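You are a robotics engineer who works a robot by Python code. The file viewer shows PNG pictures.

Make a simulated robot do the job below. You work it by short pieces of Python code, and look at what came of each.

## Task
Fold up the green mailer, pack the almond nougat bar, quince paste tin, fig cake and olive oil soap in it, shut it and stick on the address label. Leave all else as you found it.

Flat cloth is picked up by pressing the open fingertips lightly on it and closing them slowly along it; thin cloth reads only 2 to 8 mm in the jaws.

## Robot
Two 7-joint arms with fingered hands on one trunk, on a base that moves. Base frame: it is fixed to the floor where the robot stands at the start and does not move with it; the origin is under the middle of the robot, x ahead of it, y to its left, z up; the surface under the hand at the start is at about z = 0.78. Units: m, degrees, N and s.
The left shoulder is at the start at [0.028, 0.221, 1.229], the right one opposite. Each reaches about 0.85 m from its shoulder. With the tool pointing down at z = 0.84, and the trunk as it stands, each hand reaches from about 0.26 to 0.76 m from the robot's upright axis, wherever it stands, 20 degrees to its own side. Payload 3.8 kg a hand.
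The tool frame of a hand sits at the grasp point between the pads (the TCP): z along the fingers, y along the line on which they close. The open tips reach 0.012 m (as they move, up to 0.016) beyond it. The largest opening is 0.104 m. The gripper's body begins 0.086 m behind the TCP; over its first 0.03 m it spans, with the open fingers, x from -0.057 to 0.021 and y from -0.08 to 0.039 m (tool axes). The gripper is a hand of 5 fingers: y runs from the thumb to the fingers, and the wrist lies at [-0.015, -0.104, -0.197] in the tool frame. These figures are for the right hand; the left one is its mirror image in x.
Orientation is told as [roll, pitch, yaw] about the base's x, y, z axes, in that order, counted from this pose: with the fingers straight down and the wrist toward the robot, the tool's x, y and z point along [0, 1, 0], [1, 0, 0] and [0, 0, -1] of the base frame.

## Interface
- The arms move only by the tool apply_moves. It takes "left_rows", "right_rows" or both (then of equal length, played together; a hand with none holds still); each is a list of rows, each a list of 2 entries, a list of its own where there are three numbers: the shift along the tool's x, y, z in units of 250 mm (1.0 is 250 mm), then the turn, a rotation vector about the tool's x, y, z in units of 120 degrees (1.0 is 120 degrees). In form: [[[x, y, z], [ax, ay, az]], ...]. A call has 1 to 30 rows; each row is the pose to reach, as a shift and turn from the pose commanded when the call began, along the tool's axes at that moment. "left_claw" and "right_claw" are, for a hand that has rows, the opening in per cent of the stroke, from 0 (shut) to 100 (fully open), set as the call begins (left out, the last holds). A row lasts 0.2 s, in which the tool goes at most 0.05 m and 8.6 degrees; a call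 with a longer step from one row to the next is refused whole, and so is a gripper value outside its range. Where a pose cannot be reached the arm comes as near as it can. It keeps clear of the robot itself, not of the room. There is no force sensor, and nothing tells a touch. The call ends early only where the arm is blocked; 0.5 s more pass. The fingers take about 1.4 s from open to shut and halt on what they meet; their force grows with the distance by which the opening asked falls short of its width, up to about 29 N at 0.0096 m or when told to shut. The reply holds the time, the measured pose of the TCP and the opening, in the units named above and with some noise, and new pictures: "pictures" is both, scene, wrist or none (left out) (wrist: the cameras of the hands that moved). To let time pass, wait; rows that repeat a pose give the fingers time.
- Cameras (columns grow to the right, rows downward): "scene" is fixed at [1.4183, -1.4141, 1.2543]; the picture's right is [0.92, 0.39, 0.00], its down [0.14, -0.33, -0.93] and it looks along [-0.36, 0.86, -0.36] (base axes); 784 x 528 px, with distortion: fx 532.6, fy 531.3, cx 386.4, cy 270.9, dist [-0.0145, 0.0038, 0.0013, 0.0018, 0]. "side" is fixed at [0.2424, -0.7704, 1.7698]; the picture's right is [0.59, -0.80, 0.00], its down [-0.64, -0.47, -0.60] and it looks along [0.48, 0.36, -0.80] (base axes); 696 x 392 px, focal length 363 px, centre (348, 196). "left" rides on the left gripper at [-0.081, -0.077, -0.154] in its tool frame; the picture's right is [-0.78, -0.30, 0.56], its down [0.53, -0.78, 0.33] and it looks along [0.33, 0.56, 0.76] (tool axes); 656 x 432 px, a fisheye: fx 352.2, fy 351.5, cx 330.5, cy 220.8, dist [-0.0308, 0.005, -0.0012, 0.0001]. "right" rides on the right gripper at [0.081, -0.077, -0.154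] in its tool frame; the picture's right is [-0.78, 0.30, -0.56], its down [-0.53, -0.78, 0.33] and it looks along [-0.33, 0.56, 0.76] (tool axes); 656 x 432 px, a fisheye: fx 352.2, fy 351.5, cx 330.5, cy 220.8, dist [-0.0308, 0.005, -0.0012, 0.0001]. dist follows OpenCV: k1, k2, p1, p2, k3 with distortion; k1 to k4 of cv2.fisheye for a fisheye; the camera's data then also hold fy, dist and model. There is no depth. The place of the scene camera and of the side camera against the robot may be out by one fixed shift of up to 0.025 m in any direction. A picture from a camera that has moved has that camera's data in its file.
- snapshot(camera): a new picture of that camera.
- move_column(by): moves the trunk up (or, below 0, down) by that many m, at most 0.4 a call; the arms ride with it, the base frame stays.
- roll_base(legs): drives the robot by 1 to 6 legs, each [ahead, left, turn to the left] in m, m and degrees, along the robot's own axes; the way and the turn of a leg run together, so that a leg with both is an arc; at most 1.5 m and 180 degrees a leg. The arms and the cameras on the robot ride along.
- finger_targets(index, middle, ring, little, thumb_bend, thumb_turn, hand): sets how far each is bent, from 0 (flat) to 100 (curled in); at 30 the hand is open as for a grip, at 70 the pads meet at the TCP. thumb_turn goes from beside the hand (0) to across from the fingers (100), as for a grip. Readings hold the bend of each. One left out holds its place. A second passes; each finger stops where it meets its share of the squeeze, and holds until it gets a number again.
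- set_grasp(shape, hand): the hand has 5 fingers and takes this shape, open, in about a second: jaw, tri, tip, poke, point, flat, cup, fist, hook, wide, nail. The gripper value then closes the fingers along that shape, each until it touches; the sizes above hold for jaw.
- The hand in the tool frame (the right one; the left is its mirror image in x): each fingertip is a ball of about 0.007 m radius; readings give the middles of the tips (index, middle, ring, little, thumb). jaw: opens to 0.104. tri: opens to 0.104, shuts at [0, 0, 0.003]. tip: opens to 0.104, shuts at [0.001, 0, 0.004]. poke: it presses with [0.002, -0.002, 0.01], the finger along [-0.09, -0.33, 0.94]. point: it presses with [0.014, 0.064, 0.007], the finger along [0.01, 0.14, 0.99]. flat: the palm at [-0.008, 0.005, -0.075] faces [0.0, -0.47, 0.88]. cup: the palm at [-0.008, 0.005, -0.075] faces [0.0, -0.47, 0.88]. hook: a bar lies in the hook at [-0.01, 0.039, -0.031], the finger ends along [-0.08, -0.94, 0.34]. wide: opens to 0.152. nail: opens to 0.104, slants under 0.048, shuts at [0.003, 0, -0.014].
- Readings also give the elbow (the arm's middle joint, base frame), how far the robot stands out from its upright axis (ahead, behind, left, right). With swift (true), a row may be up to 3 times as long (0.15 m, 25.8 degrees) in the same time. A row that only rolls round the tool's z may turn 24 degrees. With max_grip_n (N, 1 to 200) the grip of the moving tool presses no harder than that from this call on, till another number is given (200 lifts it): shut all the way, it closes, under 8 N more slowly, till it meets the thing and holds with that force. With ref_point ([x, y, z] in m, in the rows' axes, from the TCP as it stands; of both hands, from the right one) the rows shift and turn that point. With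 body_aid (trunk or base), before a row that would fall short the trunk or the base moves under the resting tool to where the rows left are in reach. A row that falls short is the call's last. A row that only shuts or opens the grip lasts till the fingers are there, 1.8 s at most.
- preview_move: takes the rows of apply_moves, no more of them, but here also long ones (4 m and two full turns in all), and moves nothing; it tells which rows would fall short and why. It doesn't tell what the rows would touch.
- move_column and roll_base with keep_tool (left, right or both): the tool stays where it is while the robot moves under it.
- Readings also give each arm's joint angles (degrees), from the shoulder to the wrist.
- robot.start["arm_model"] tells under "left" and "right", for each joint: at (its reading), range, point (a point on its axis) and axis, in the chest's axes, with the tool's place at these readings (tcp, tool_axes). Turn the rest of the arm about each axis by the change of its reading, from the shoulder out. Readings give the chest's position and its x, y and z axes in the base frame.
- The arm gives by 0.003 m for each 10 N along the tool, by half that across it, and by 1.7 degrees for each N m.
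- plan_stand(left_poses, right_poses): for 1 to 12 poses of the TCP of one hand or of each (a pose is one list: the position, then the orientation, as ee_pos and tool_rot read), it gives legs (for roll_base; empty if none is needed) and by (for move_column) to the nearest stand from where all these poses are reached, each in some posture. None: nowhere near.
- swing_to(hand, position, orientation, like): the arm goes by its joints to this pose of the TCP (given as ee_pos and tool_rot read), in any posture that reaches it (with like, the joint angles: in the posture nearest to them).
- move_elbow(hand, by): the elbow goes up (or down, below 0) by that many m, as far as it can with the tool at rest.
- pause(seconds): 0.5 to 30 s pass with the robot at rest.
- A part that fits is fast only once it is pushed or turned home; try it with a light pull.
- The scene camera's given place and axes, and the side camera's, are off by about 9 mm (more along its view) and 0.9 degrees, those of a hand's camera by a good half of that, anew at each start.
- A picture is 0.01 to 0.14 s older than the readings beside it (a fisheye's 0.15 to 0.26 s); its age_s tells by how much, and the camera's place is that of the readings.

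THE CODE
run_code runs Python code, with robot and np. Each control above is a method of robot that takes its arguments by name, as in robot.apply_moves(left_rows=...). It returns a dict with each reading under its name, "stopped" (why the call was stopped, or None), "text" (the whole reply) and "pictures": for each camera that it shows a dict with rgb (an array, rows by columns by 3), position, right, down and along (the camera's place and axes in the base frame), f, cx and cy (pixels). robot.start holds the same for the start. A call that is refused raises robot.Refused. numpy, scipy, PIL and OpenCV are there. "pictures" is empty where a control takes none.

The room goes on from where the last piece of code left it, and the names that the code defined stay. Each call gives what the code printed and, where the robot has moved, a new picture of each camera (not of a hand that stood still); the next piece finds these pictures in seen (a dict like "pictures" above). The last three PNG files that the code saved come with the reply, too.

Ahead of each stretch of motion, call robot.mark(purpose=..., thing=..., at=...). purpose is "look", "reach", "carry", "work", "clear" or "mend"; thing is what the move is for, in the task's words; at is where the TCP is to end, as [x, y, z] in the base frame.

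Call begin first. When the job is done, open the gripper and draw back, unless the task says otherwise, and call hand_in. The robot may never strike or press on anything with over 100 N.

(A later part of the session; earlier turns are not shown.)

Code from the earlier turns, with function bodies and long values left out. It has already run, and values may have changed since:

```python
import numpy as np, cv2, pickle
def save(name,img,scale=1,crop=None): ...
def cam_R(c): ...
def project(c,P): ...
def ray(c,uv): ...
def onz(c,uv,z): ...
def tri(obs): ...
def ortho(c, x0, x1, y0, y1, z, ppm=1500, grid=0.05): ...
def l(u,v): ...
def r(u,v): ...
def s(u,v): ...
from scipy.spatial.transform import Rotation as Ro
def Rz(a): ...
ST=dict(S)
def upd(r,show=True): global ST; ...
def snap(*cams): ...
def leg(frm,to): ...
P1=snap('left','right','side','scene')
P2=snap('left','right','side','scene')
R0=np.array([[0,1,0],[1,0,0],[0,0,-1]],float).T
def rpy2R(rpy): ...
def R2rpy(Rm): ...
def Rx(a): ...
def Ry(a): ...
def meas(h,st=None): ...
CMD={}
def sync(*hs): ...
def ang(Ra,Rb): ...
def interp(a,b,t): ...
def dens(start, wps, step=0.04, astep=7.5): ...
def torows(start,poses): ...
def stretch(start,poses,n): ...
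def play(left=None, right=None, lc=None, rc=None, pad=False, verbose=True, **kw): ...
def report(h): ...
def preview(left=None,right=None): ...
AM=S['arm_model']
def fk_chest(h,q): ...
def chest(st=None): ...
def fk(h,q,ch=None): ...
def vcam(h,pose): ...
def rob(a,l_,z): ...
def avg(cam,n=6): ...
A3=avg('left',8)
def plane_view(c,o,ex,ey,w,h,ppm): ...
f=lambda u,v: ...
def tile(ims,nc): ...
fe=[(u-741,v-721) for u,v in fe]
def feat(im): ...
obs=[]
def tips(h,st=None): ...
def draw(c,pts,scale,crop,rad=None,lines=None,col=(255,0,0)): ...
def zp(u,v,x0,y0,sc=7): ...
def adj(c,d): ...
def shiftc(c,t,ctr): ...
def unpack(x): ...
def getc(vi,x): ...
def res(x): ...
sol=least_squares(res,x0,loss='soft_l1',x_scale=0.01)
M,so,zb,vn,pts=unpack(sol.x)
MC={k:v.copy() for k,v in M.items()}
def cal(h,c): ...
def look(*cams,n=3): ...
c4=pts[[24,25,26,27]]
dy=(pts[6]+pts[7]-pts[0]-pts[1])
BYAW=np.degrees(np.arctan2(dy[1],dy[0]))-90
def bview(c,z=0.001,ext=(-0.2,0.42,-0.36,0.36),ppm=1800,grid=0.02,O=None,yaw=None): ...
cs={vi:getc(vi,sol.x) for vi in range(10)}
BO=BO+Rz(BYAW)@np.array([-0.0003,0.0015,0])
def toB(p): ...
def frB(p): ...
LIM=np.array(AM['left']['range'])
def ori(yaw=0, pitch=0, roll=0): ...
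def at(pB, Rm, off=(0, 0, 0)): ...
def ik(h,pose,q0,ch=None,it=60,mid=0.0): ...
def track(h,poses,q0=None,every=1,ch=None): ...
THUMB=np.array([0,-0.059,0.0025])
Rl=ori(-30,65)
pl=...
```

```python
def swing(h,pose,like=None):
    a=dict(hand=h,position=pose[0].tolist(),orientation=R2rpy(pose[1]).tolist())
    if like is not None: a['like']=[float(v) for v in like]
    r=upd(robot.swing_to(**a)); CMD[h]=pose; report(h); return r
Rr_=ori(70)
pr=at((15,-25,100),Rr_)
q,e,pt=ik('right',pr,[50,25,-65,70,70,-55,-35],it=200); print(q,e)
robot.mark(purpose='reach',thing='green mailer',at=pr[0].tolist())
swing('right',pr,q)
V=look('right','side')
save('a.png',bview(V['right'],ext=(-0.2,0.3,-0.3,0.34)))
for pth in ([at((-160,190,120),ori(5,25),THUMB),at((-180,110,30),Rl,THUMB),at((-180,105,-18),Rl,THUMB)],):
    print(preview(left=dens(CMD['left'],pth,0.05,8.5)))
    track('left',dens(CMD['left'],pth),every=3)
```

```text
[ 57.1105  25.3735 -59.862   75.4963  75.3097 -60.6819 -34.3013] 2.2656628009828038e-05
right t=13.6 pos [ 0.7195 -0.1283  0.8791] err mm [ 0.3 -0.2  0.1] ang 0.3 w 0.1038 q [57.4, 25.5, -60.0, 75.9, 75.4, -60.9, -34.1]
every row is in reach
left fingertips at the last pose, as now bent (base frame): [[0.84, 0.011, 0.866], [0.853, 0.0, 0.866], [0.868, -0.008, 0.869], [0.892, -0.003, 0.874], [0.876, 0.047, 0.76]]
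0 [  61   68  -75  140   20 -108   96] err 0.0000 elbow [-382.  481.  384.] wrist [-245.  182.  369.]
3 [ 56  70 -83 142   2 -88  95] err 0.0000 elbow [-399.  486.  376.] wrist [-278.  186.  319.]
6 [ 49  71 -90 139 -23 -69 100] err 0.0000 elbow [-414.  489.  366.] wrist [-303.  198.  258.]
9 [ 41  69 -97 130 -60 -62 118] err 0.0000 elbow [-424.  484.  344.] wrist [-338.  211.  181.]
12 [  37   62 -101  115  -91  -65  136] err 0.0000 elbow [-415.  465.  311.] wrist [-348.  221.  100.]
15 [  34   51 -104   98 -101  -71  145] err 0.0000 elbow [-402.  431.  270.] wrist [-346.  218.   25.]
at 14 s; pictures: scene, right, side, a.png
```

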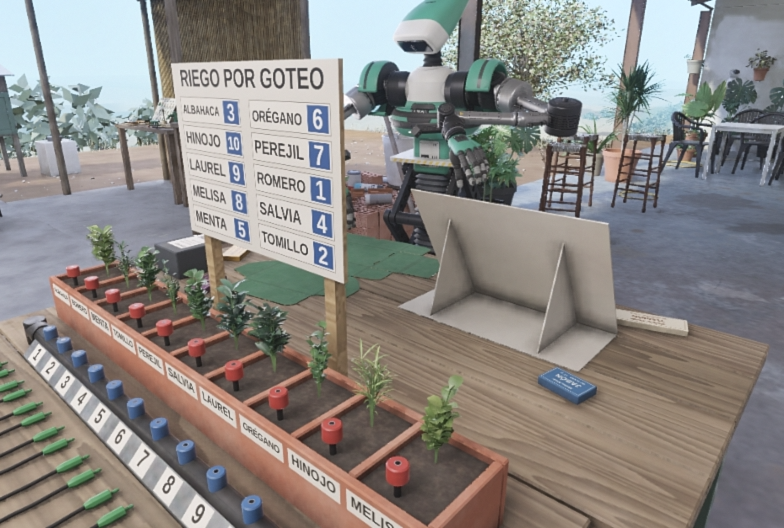

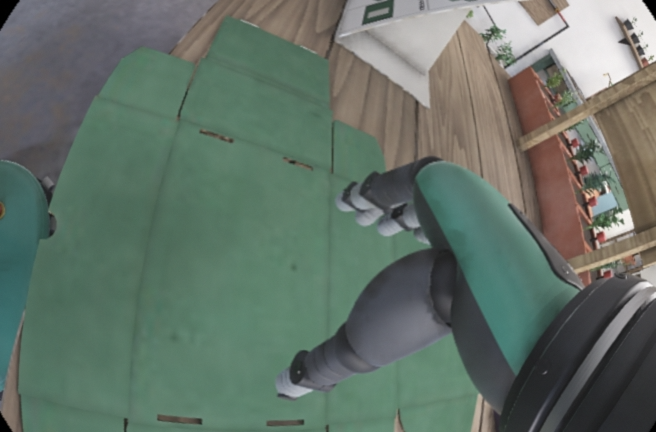

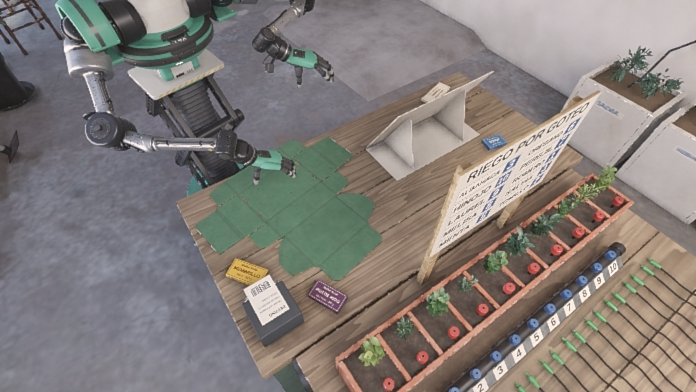

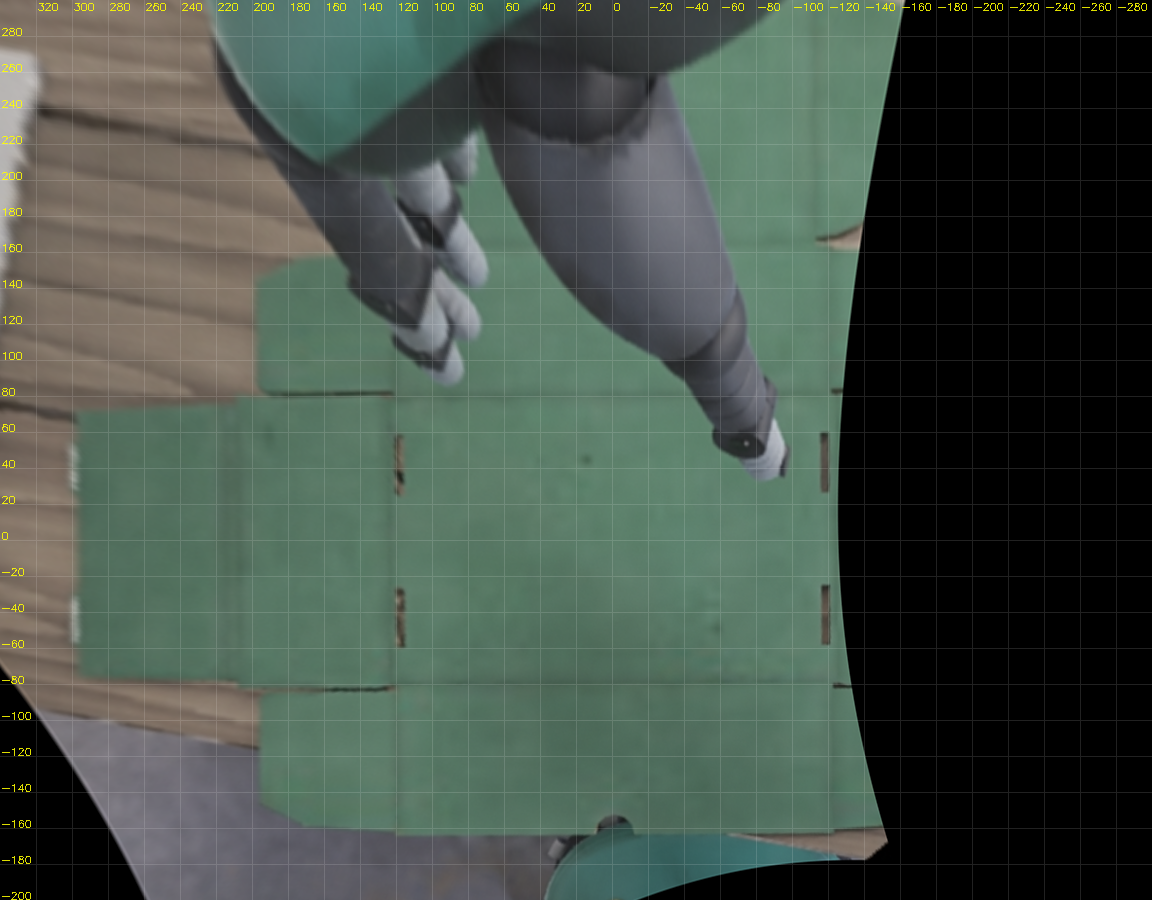

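```python
def pB(h): return np.round(toB(meas(h)[0])*1000,1)
def tipsB(h): return np.round(toB(tips(h))*1000,1)
def mpos(h,n=4):
    ps=[]
    for _ in range(n):
        r=upd(robot.snapshot(camera='side')); ps.append(r[h+'_ee_pos'] if h+'_ee_pos' in r else ST[h+'_ee_pos'])
    return np.round(toB(np.mean(ps,0))*1000,1)
pth=dens(CMD['left'],[at((-160,190,120),ori(5,25),THUMB),at((-182,110,30),Rl,THUMB),at((-182,105,-18),Rl,THUMB)],0.04,7.5)
rp=dens(CMD['right'],[at((15,-10,25),Rr_)],0.01)+dens(at((15,-10,25),Rr_),[at((15,-10,11),Rr_)],0.002)
robot.mark(purpose='reach',thing='green mailer',at=pth[-1][0].tolist())
play(left=pth,right=rp)
print(mpos('right'),ST['right_bend'],ST['right_fingertips']); print(tipsB('right')); print(tipsB('left'))
```

```text
EXTRA {"left joints allow a turn about the tool's z of": [220.0, -30.0], "right joints allow a turn about the tool's z of": [140.0, -30.0]}
left t=17.8 pos [0.8627 0.0309 0.8137] err mm [ 1.4 -0.2 -1.8] ang 0.3 w 0.1035 q [34.0, 51.5, -103.1, 98.0, -101.2, -70.8, 144.8]
right t=17.8 pos [ 0.7342 -0.1307  0.794 ] err mm [ 0.2 -0.5  4. ] ang 0.8 w 0.1039 q [51.9, 18.8, -61.0, 63.5, 74.5, -52.4, -43.2]
[15.5 -9.8 15. ] [30.0, 30.0, 30.0, 30.0, 30.0, 97.0] [[0.0055, 0.0576, 0.0034], [-0.0113, 0.0597, 0.0045], [-0.028, 0.0588, 0.0004], [-0.0426, 0.0571, -0.0191], [-0.0003, -0.0596, 0.0014]]
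[[ 29.9  46.3  12.4]
 [ 46.4  42.6  11.4]
 [ 61.8  36.   15.5]
 [ 74.8  29.3  35. ]
 [ -4.4 -65.9  12.8]]
[[-141.8   76.8   85.4]
 [-132.3   90.8   86. ]
 [-126.2  105.8   89.1]
 [-134.7  128.7   94.9]
 [-182.1  106.5  -19.7]]
at 18 s; pictures: scene, right, left, side
```

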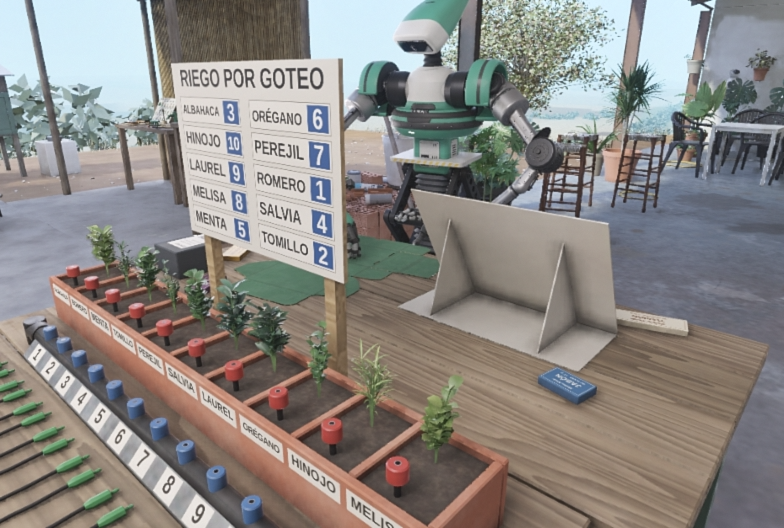

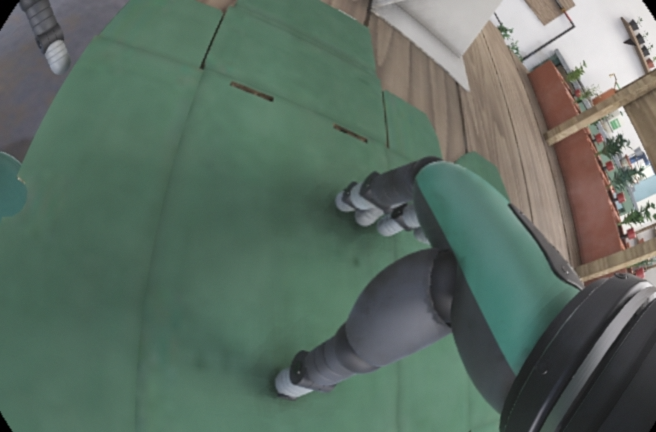

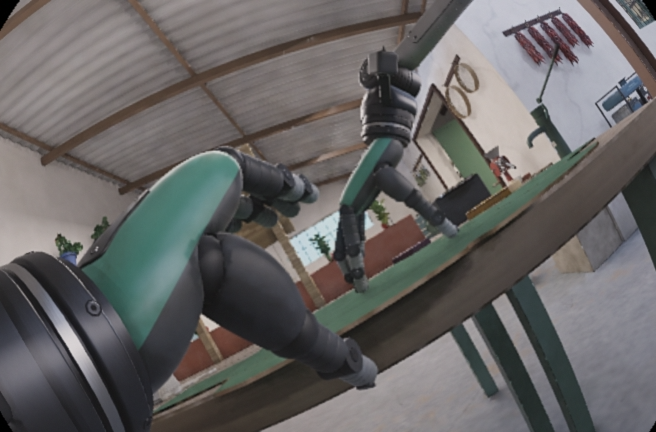

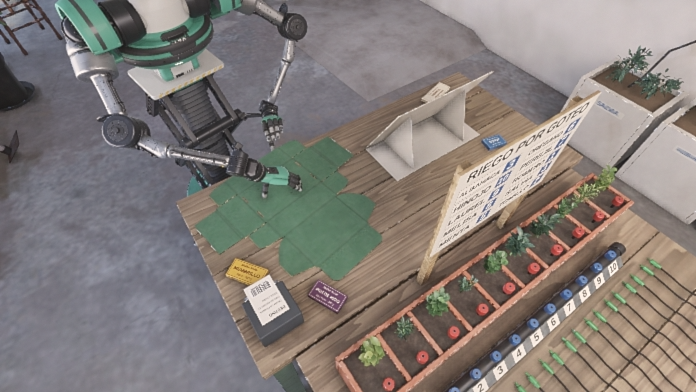

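```python
V0=look('left',n=4)
save('a.png',V0['left']['rgb'],8,(320,190,480,310))
def fw(phi,r=70,off=8.5,Y=100):
    a=np.radians(phi); return (-79-r*np.cos(a)-off*np.sin(a),Y,2+r*np.sin(a)-off*np.cos(a))
pth=[at((-165,102,-18),Rl,THUMB),at((-150,100,-16),Rl,THUMB)]
for phi in np.arange(0,116,11.5):
    pth.append(at(fw(phi,Y=100-max(0,phi-20)*0.25),ori(-30+max(0,phi-30)*0.15,65-max(0,phi-30)*0.35),THUMB))
print(preview(left=pth))
robot.mark(purpose='work',thing='green mailer front wall',at=pth[-1][0].tolist())
play(left=pth)
print(tipsB('left'),pB('right'))
```

```text
every row is in reach
left fingertips at the last pose, as now bent (base frame): [[0.784, -0.155, 0.914], [0.799, -0.164, 0.914], [0.815, -0.17, 0.917], [0.835, -0.164, 0.931], [0.831, -0.071, 0.847]]
EXTRA {"left joints allow a turn about the tool's z of": [320.0, -160.0]}
left t=21.0 pos [ 0.8122 -0.1123  0.8833] err mm [ 2.7  0.7 -0.8] ang 0.3 w 0.1 q [56.2, 48.1, -91.6, 111.8, -25.9, -49.7, 97.5]
[[ 31.2  45.5 135.2]
 [ 37.5  61.3 135. ]
 [ 41.8  76.8 138.6]
 [ 33.5  95.8 152.8]
 [-57.   77.   69. ]] [16.2 -8.9 13.8]
at 21 s; pictures: scene, left, side, a.png
```

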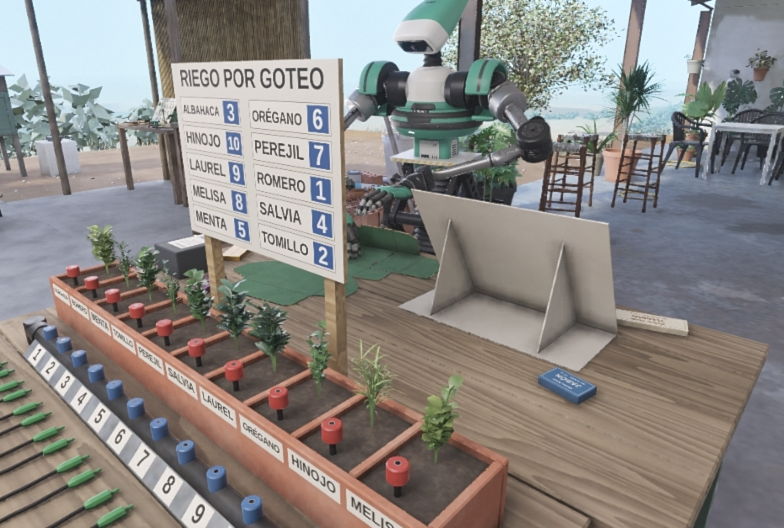

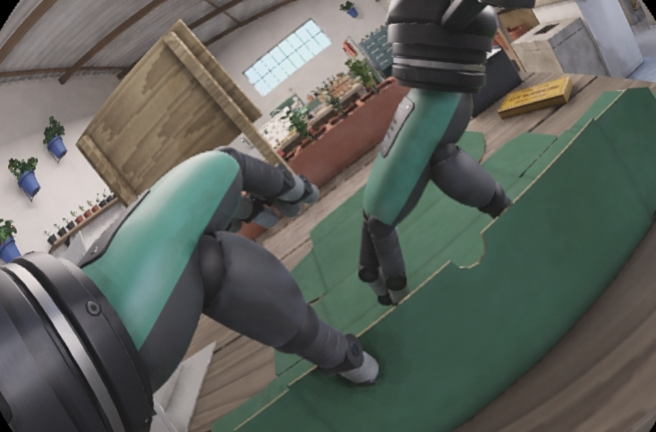

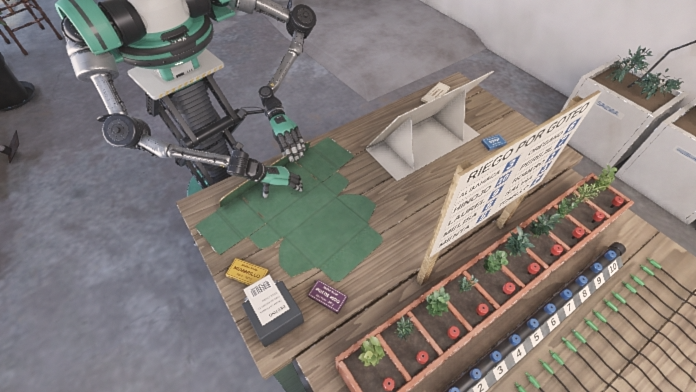

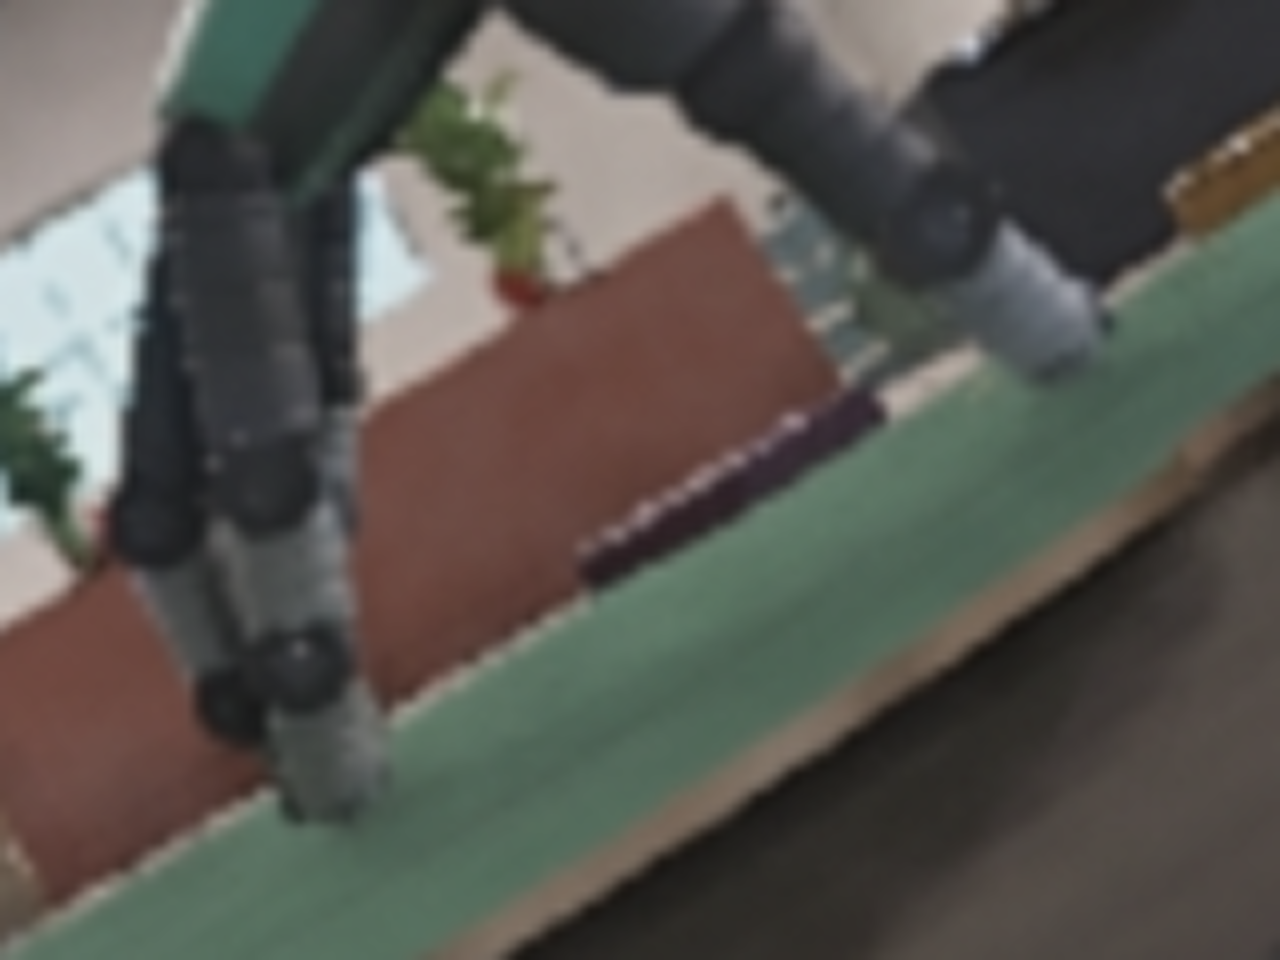

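```python
def Tm(Rm=np.eye(3),t=(0,0,0)):
    T=np.eye(4); T[:3,:3]=Rm; T[:3,3]=t; return T
def hinge(p,ax,a):
    Rm=Ro.from_rotvec(np.array(ax,float)*np.radians(a)).as_matrix(); p=np.array(p,float); return Tm(Rm,p-Rm@p)
BX=dict(x=0,y=0,yaw=0,z=2,pitch=0,roll=0,F=0,Bk=0,lid=0,tuck=0,eFL=0,eFR=0,eBL=0,eBR=0,sL=0,sR=0,iL=0,iR=0,dL=0,dR=0)
def panels(b):
    T0=Tm(Rz(b['yaw'])@Ry(b['pitch'])@Rx(b['roll']),(b['x'],b['y'],b['z'])); out={}
    def add(n,T,pl): out[n]=np.array([(T@np.array([x,y,0,1]))[:3] for x,y in pl])
    add('base',T0,[(-79,-122),(-79,122),(79,122),(79,-122)])
    TF=T0@hinge((-79,0,0),(0,1,0),b['F']); add('F',TF,[(-79,-120),(-163,-120),(-163,-10),(-153,0),(-163,10),(-163,120),(-79,120)])
    TB=T0@hinge((79,0,0),(0,-1,0),b['Bk']); add('Bk',TB,[(79,-120),(162,-120),(162,120),(79,120)])
    TL=TB@hinge((162,0,0),(0,-1,0),b['lid']); add('lid',TL,[(162,-112),(317,-112),(317,112),(162,112)])
    TT=TL@hinge((317,0,0),(0,-1,0),b['tuck']); add('tuck',TT,[(317,-109),(378,-107),(394,-92),(394,92),(378,107),(317,109)])
    for sd,s_ in(('L',1),('R',-1)):
        add('eF'+sd,TF@hinge((0,120*s_,0),(s_,0,0),b['eF'+sd]),[(-83,120*s_),(-83,196*s_),(-147,196*s_),(-159,172*s_),(-161,120*s_)])
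        add('eB'+sd,TB@hinge((0,120*s_,0),(s_,0,0),b['eB'+sd]),[(83,120*s_),(83,196*s_),(146,196*s_),(157,172*s_),(159,120*s_)])
        TS=T0@hinge((0,123*s_,0),(s_,0,0),b['s'+sd]); add('s'+sd,TS,[(-80,123*s_),(-80,208*s_),(80,208*s_),(80,123*s_)])
        TI=TS@hinge((0,208*s_,0),(s_,0,0),b['i'+sd]/2)@hinge((0,215*s_,0),(s_,0,0),b['i'+sd]/2); add('i'+sd,TI,[(-76,215*s_),(-74,296*s_),(74,296*s_),(76,215*s_)])
        add('d'+sd,TL@hinge((0,112*s_,0),(s_,0,0),b['d'+sd]),[(164,112*s_),(168,133*s_),(183,156*s_),(225,186*s_),(284,186*s_),(309,112*s_)])
    return out
def overlay(c,b=None,scale=2,crop=None,only=None,pts=()):
    b=b or BX; crop=crop or (0,0,c['rgb'].shape[1],c['rgb'].shape[0])
    ls=[frB(np.vstack([p,p[:1]])/1000) for n,p in panels(b).items() if only is None or n in only]
    return draw(c,[frB(np.array(p)/1000) for p in pts],scale,crop,lines=ls,col=(255,60,60))
def show(V,b=None,only=None,pts=()):
    i=0
    for h,c in V.items():
        if h=='side': im=overlay(c,b,5,(170,90,410,300),only,pts)
        elif h=='scene': im=overlay(c,b,4,(220,100,500,320),only,pts)
        else: im=overlay(c,b,2,None,only,pts)
        save('abcd'[i]+'.png',im); i+=1
V=look('left','right','scene')
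BX['F']=115
show(V); print(ST['left_bend'],ST['left_fingertips'],ST['left_grip_width'])
```

```text
[30.0, 30.0, 30.0, 30.0, 32.0, 97.0] [[-0.0055, 0.0574, 0.0028], [0.0114, 0.0584, 0.0037], [0.0275, 0.0602, 0.0004], [0.0431, 0.0574, -0.019], [-0.0011, -0.0572, 0.0027]] 0.1
at 21 s; pictures: a.png, b.png, c.png
```

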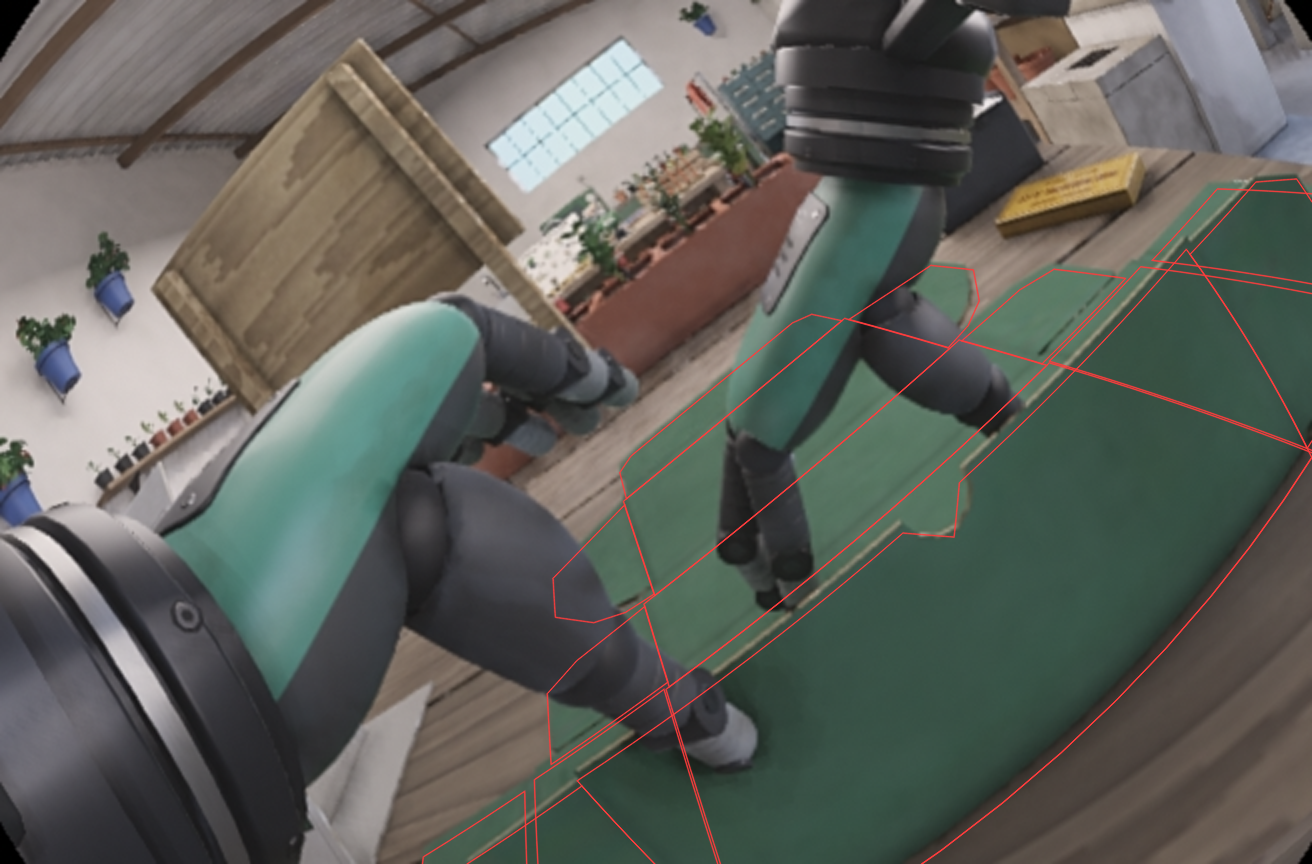

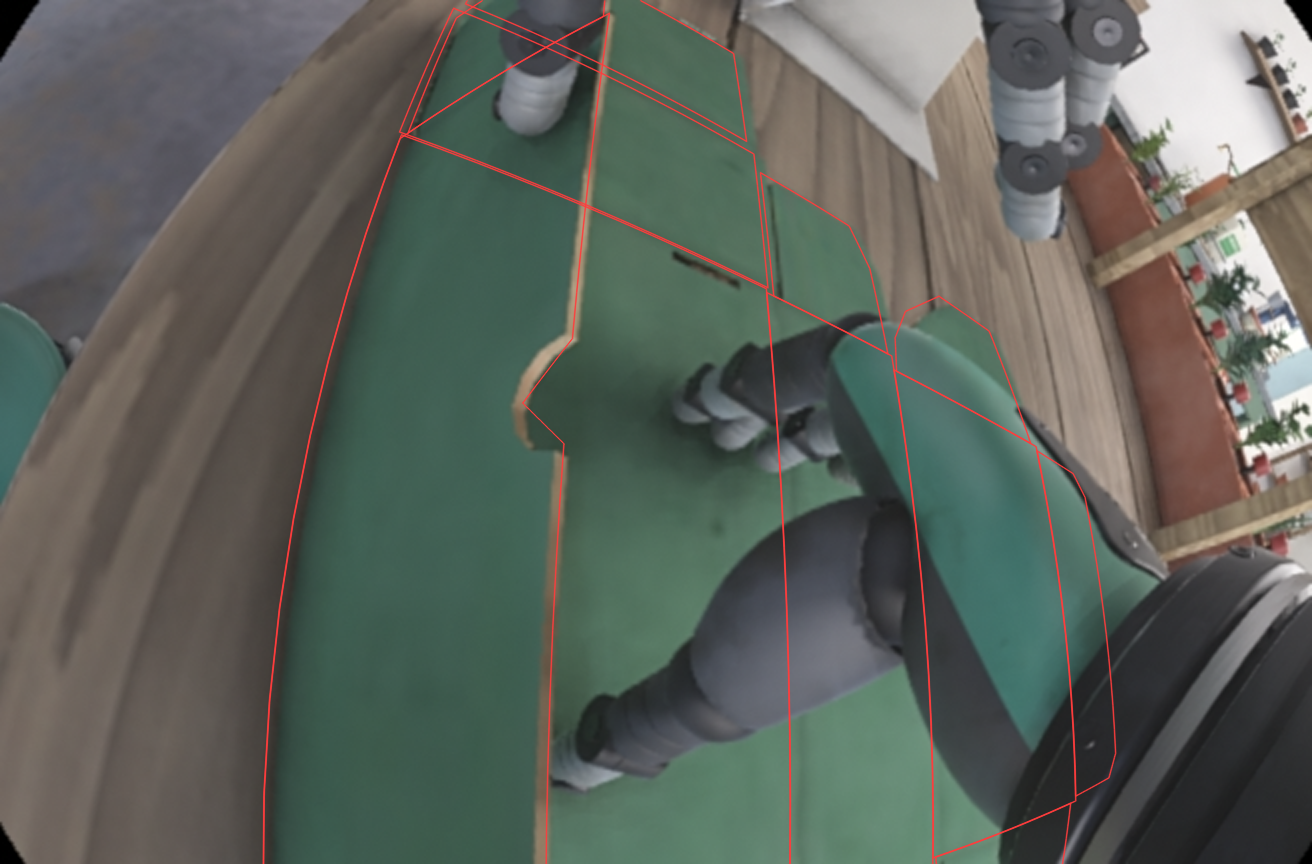

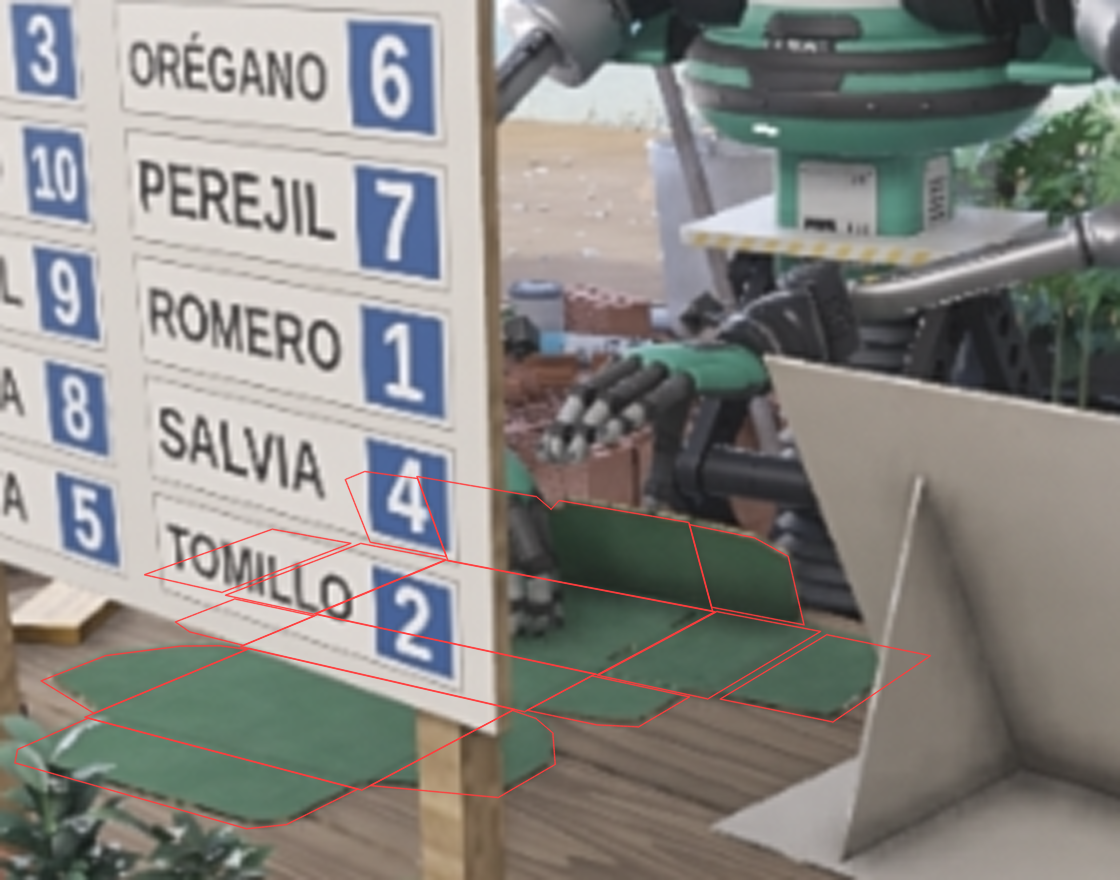

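```python
pth=dens(CMD['left'],[at((-95,75,72),ori(-10,22),THUMB),at((-85,72,68),ori(0,0))],0.025,7)
robot.mark(purpose='reach',thing='green mailer front wall',at=pth[-1][0].tolist())
play(left=pth)
V=look('right','left')
BX['F']=90; BX['x']=1.5
show(V)
```

```text
EXTRA {"left joints allow a turn about the tool's z of": [230.0, -110.0]}
left t=22.8 pos [ 0.8293 -0.0435  0.8459] err mm [ 0.2 -1.  -1.1] ang 0.3 w 0.1039 q [61.1, 41.6, -88.1, 114.4, 22.7, -74.4, 82.2]
at 23 s; pictures: scene, right, left, side, a.png, b.png
```

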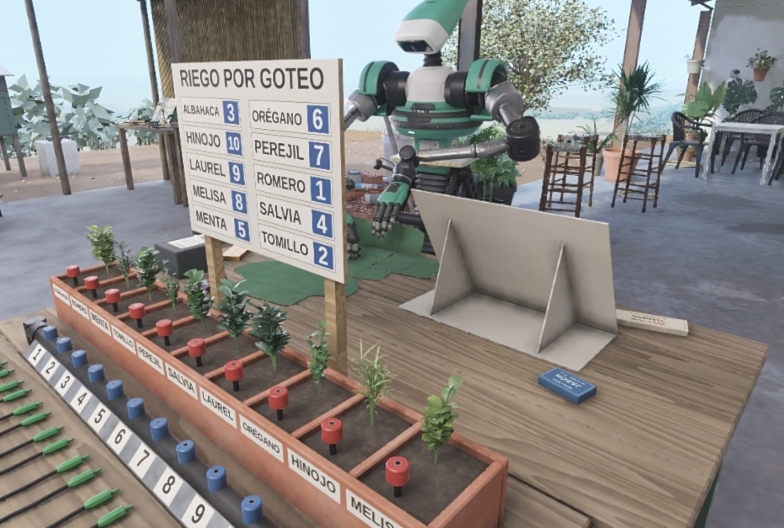

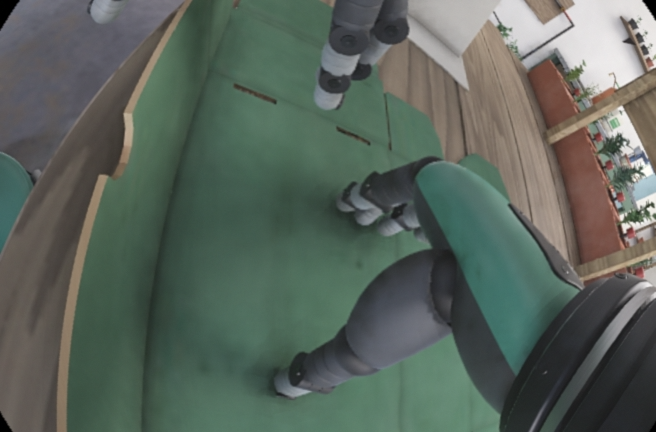

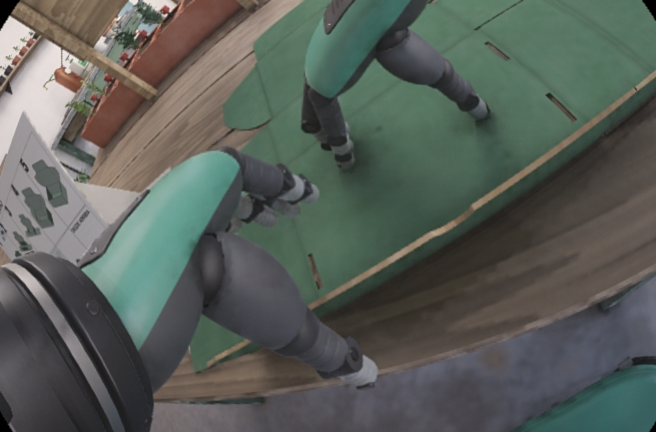

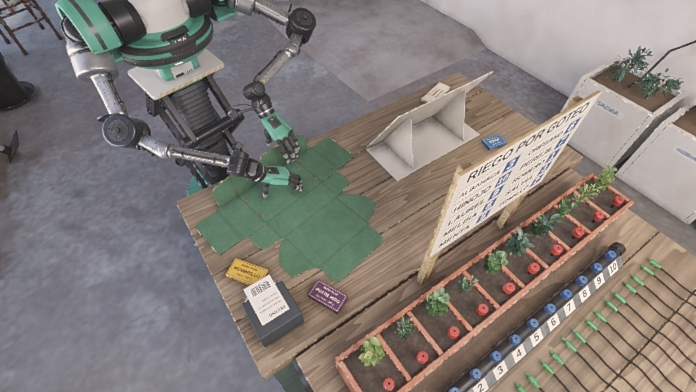

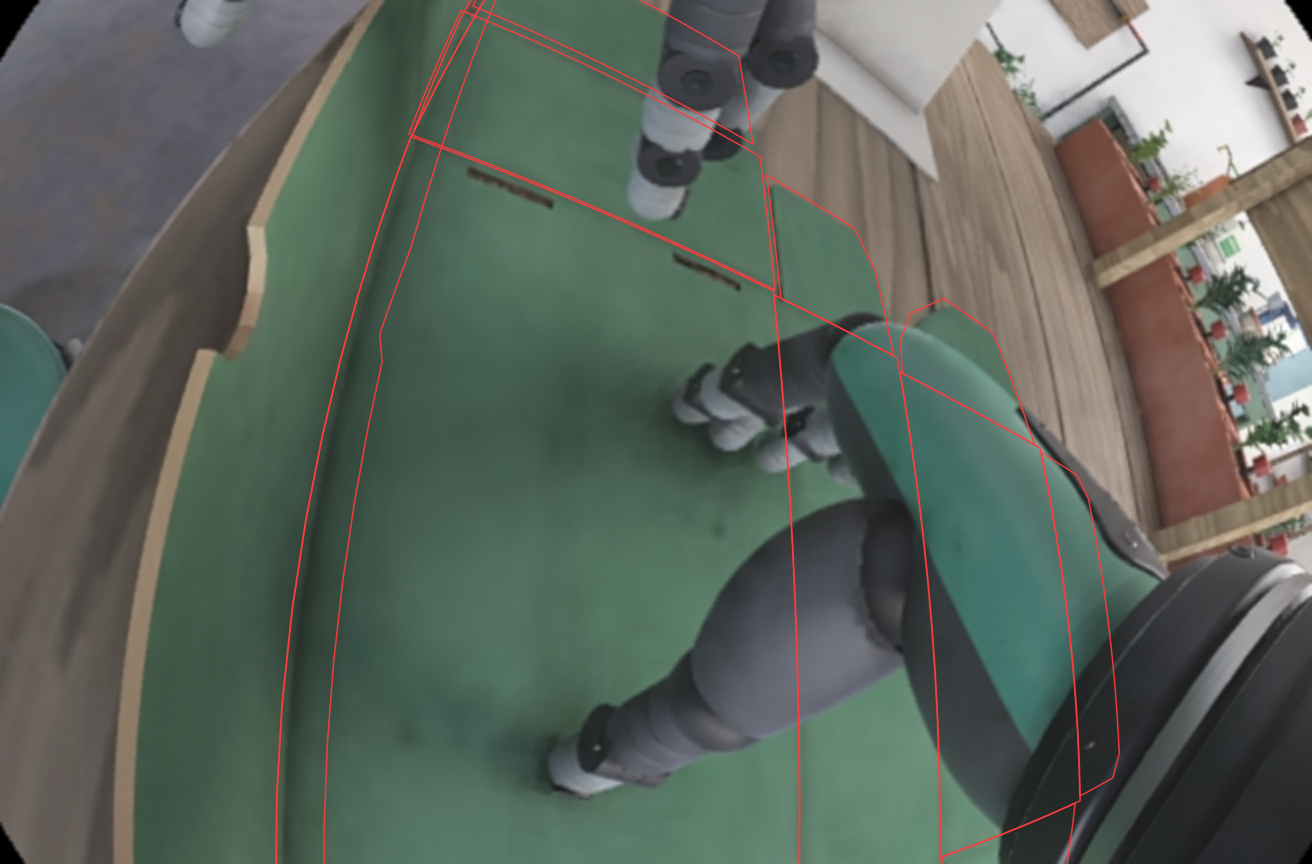

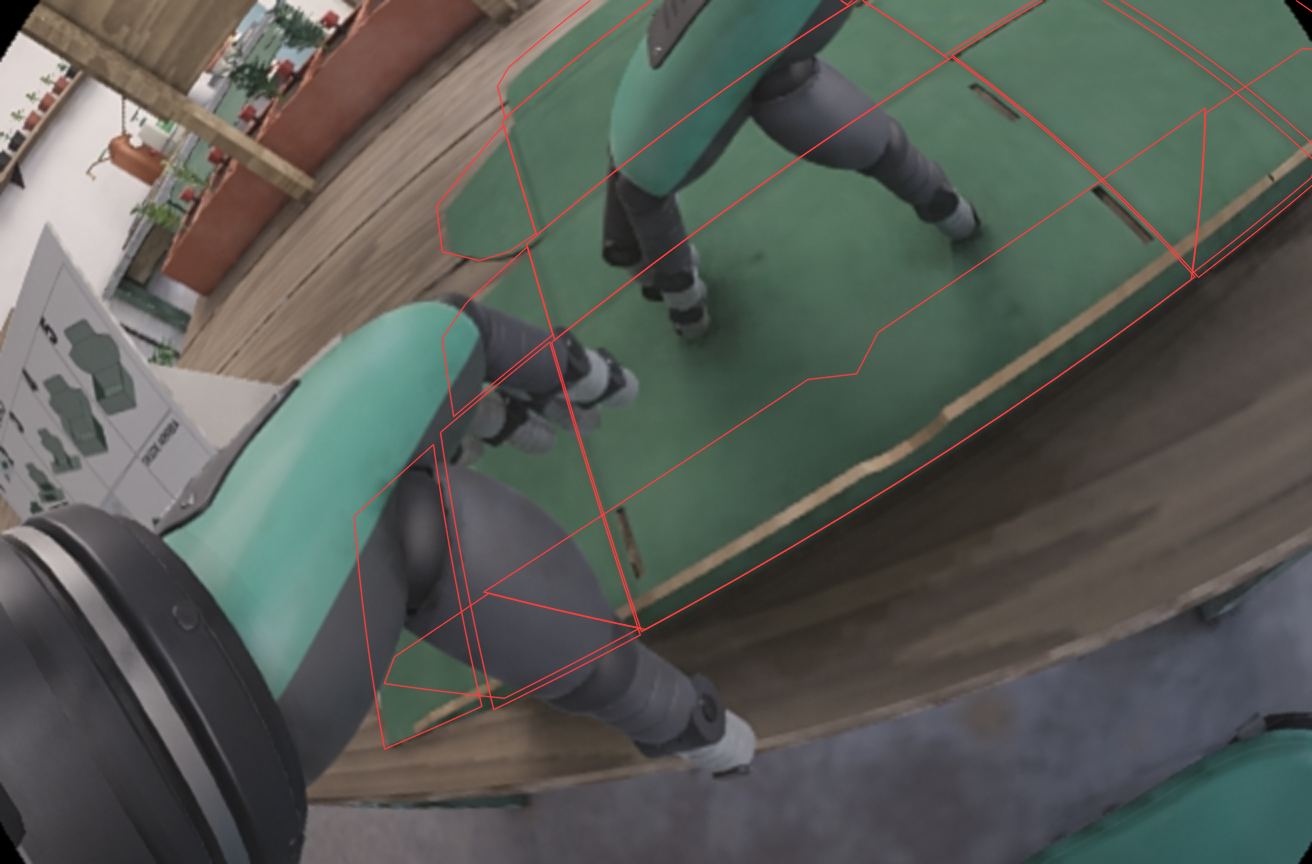

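```python
def h2(u,v): return ((u+.5)/2-.5,(v+.5)/2-.5)
for a,b in(((207,351),(945,417)),((258,227),(868,467))):
    p,e=tri([(V['right'],h2(*a)),(V['left'],h2(*b))]); q=toB(p)*1000; print(q,e,np.degrees(np.arctan2(q[2]-2,-(q[0]+78))))
BX['F']=71
show(V,only=['F','base','eFL'])
```

```text
[-102.0081  -12.49     79.6463] [0.0001, 0.0001] 72.81849942706714
[-101.8221    8.7273   80.2998] [0.0005, 0.0005] 73.07801271355075
at 23 s; pictures: a.png, b.png
```

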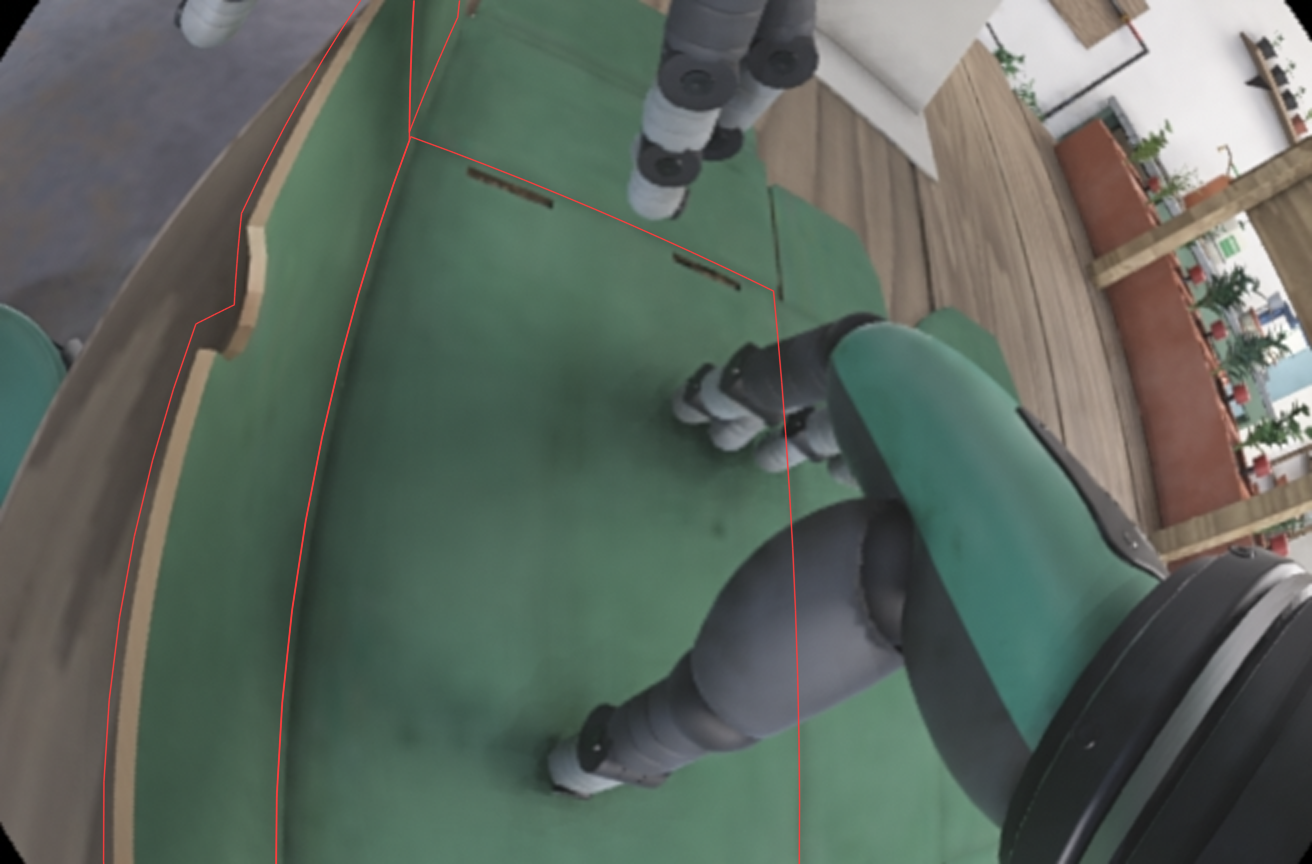

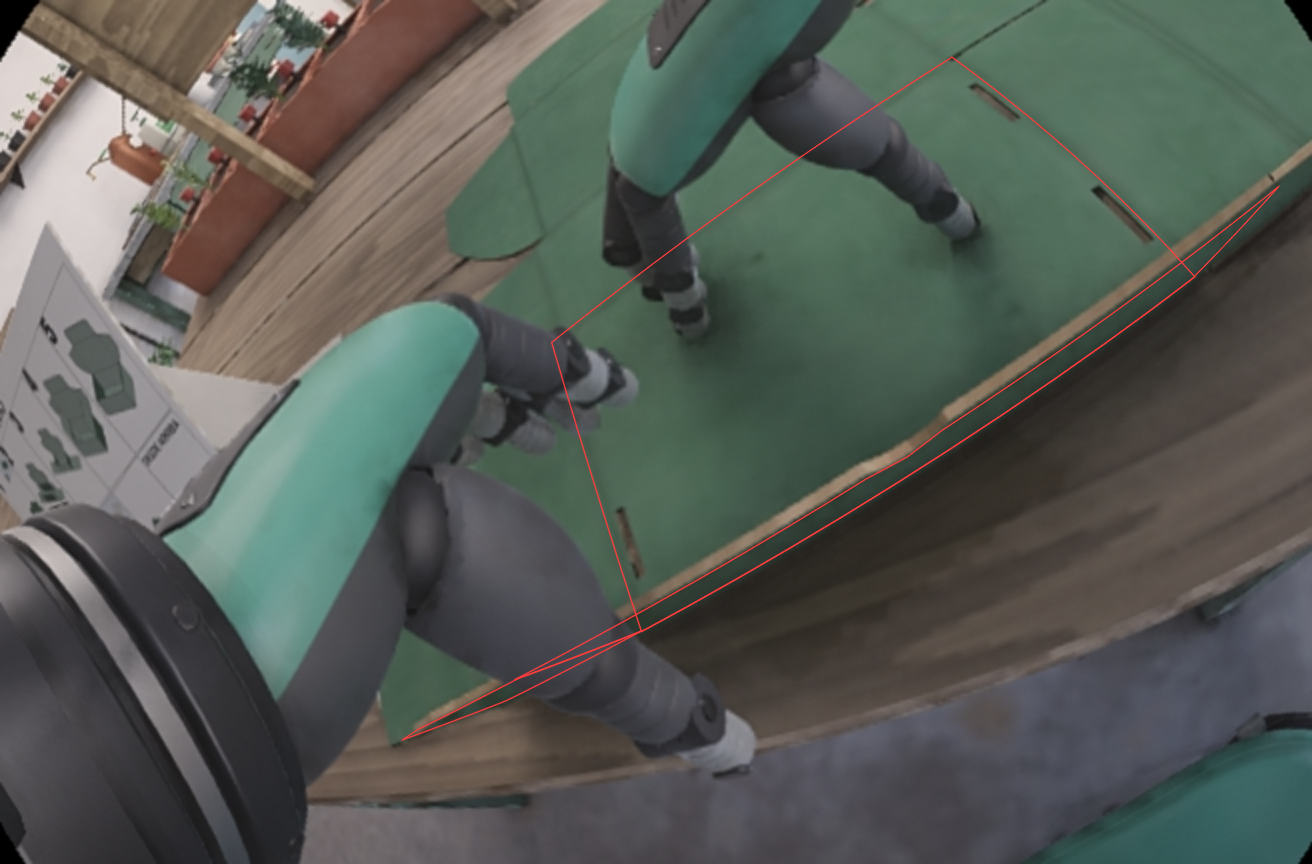

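```python
def fw(phi,r=68,off=9,Y=100):
    a=np.radians(phi); return (-78-r*np.cos(a)-off*np.sin(a),Y,2+r*np.sin(a)-off*np.cos(a))
wp=[at(fw(80,Y=82),ori(-3,14),THUMB),at(fw(100,Y=85),ori(-6,25),THUMB),at(fw(118,Y=85),ori(-8,32),THUMB),at(fw(128,Y=85),ori(-8,35),THUMB),at(fw(135,Y=85),ori(-8,35),THUMB)]
pth=dens(CMD['left'],wp,0.016,6)
robot.mark(purpose='work',thing='green mailer front wall',at=pth[-1][0].tolist())
play(left=pth); print(ST['left_bend'],tipsB('left')[4])
V1=look('right',n=2); BX['F']=135
save('c.png',overlay(V1['right'],only=['F','base']))
pth=dens(CMD['left'],[at(fw(105,off=16,Y=82),ori(-5,26),THUMB),at((-80,72,66),ori(0,0))],0.025,7)
robot.mark(purpose='reach',thing='green mailer front wall',at=pth[-1][0].tolist())
play(left=pth)
V=look('right','left')
BX['F']=90
show(V,only=['F','base','eFL'])
```

```text
EXTRA {"left joints allow a turn about the tool's z of": [330.0, -160.0]}
left t=25.2 pos [ 0.8251 -0.1379  0.872 ] err mm [ 2.8 -0.3  0.7] ang 0.2 w 0.0994 q [56.3, 43.7, -91.6, 106.5, -23.9, -57.5, 99.3]
[30.0, 30.0, 30.0, 30.0, 33.0, 98.0] [-36.   88.7  58. ]
EXTRA {"left joints allow a turn about the tool's z of": [220.0, -110.0]}
left t=26.9 pos [ 0.8312 -0.0481  0.8436] err mm [ 2.8 -0.7 -1.4] ang 0.3 w 0.0976 q [60.1, 41.6, -87.0, 113.6, 22.2, -73.8, 81.2]
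at 29 s; pictures: scene, left, side, c.png, a.png, b.png
```

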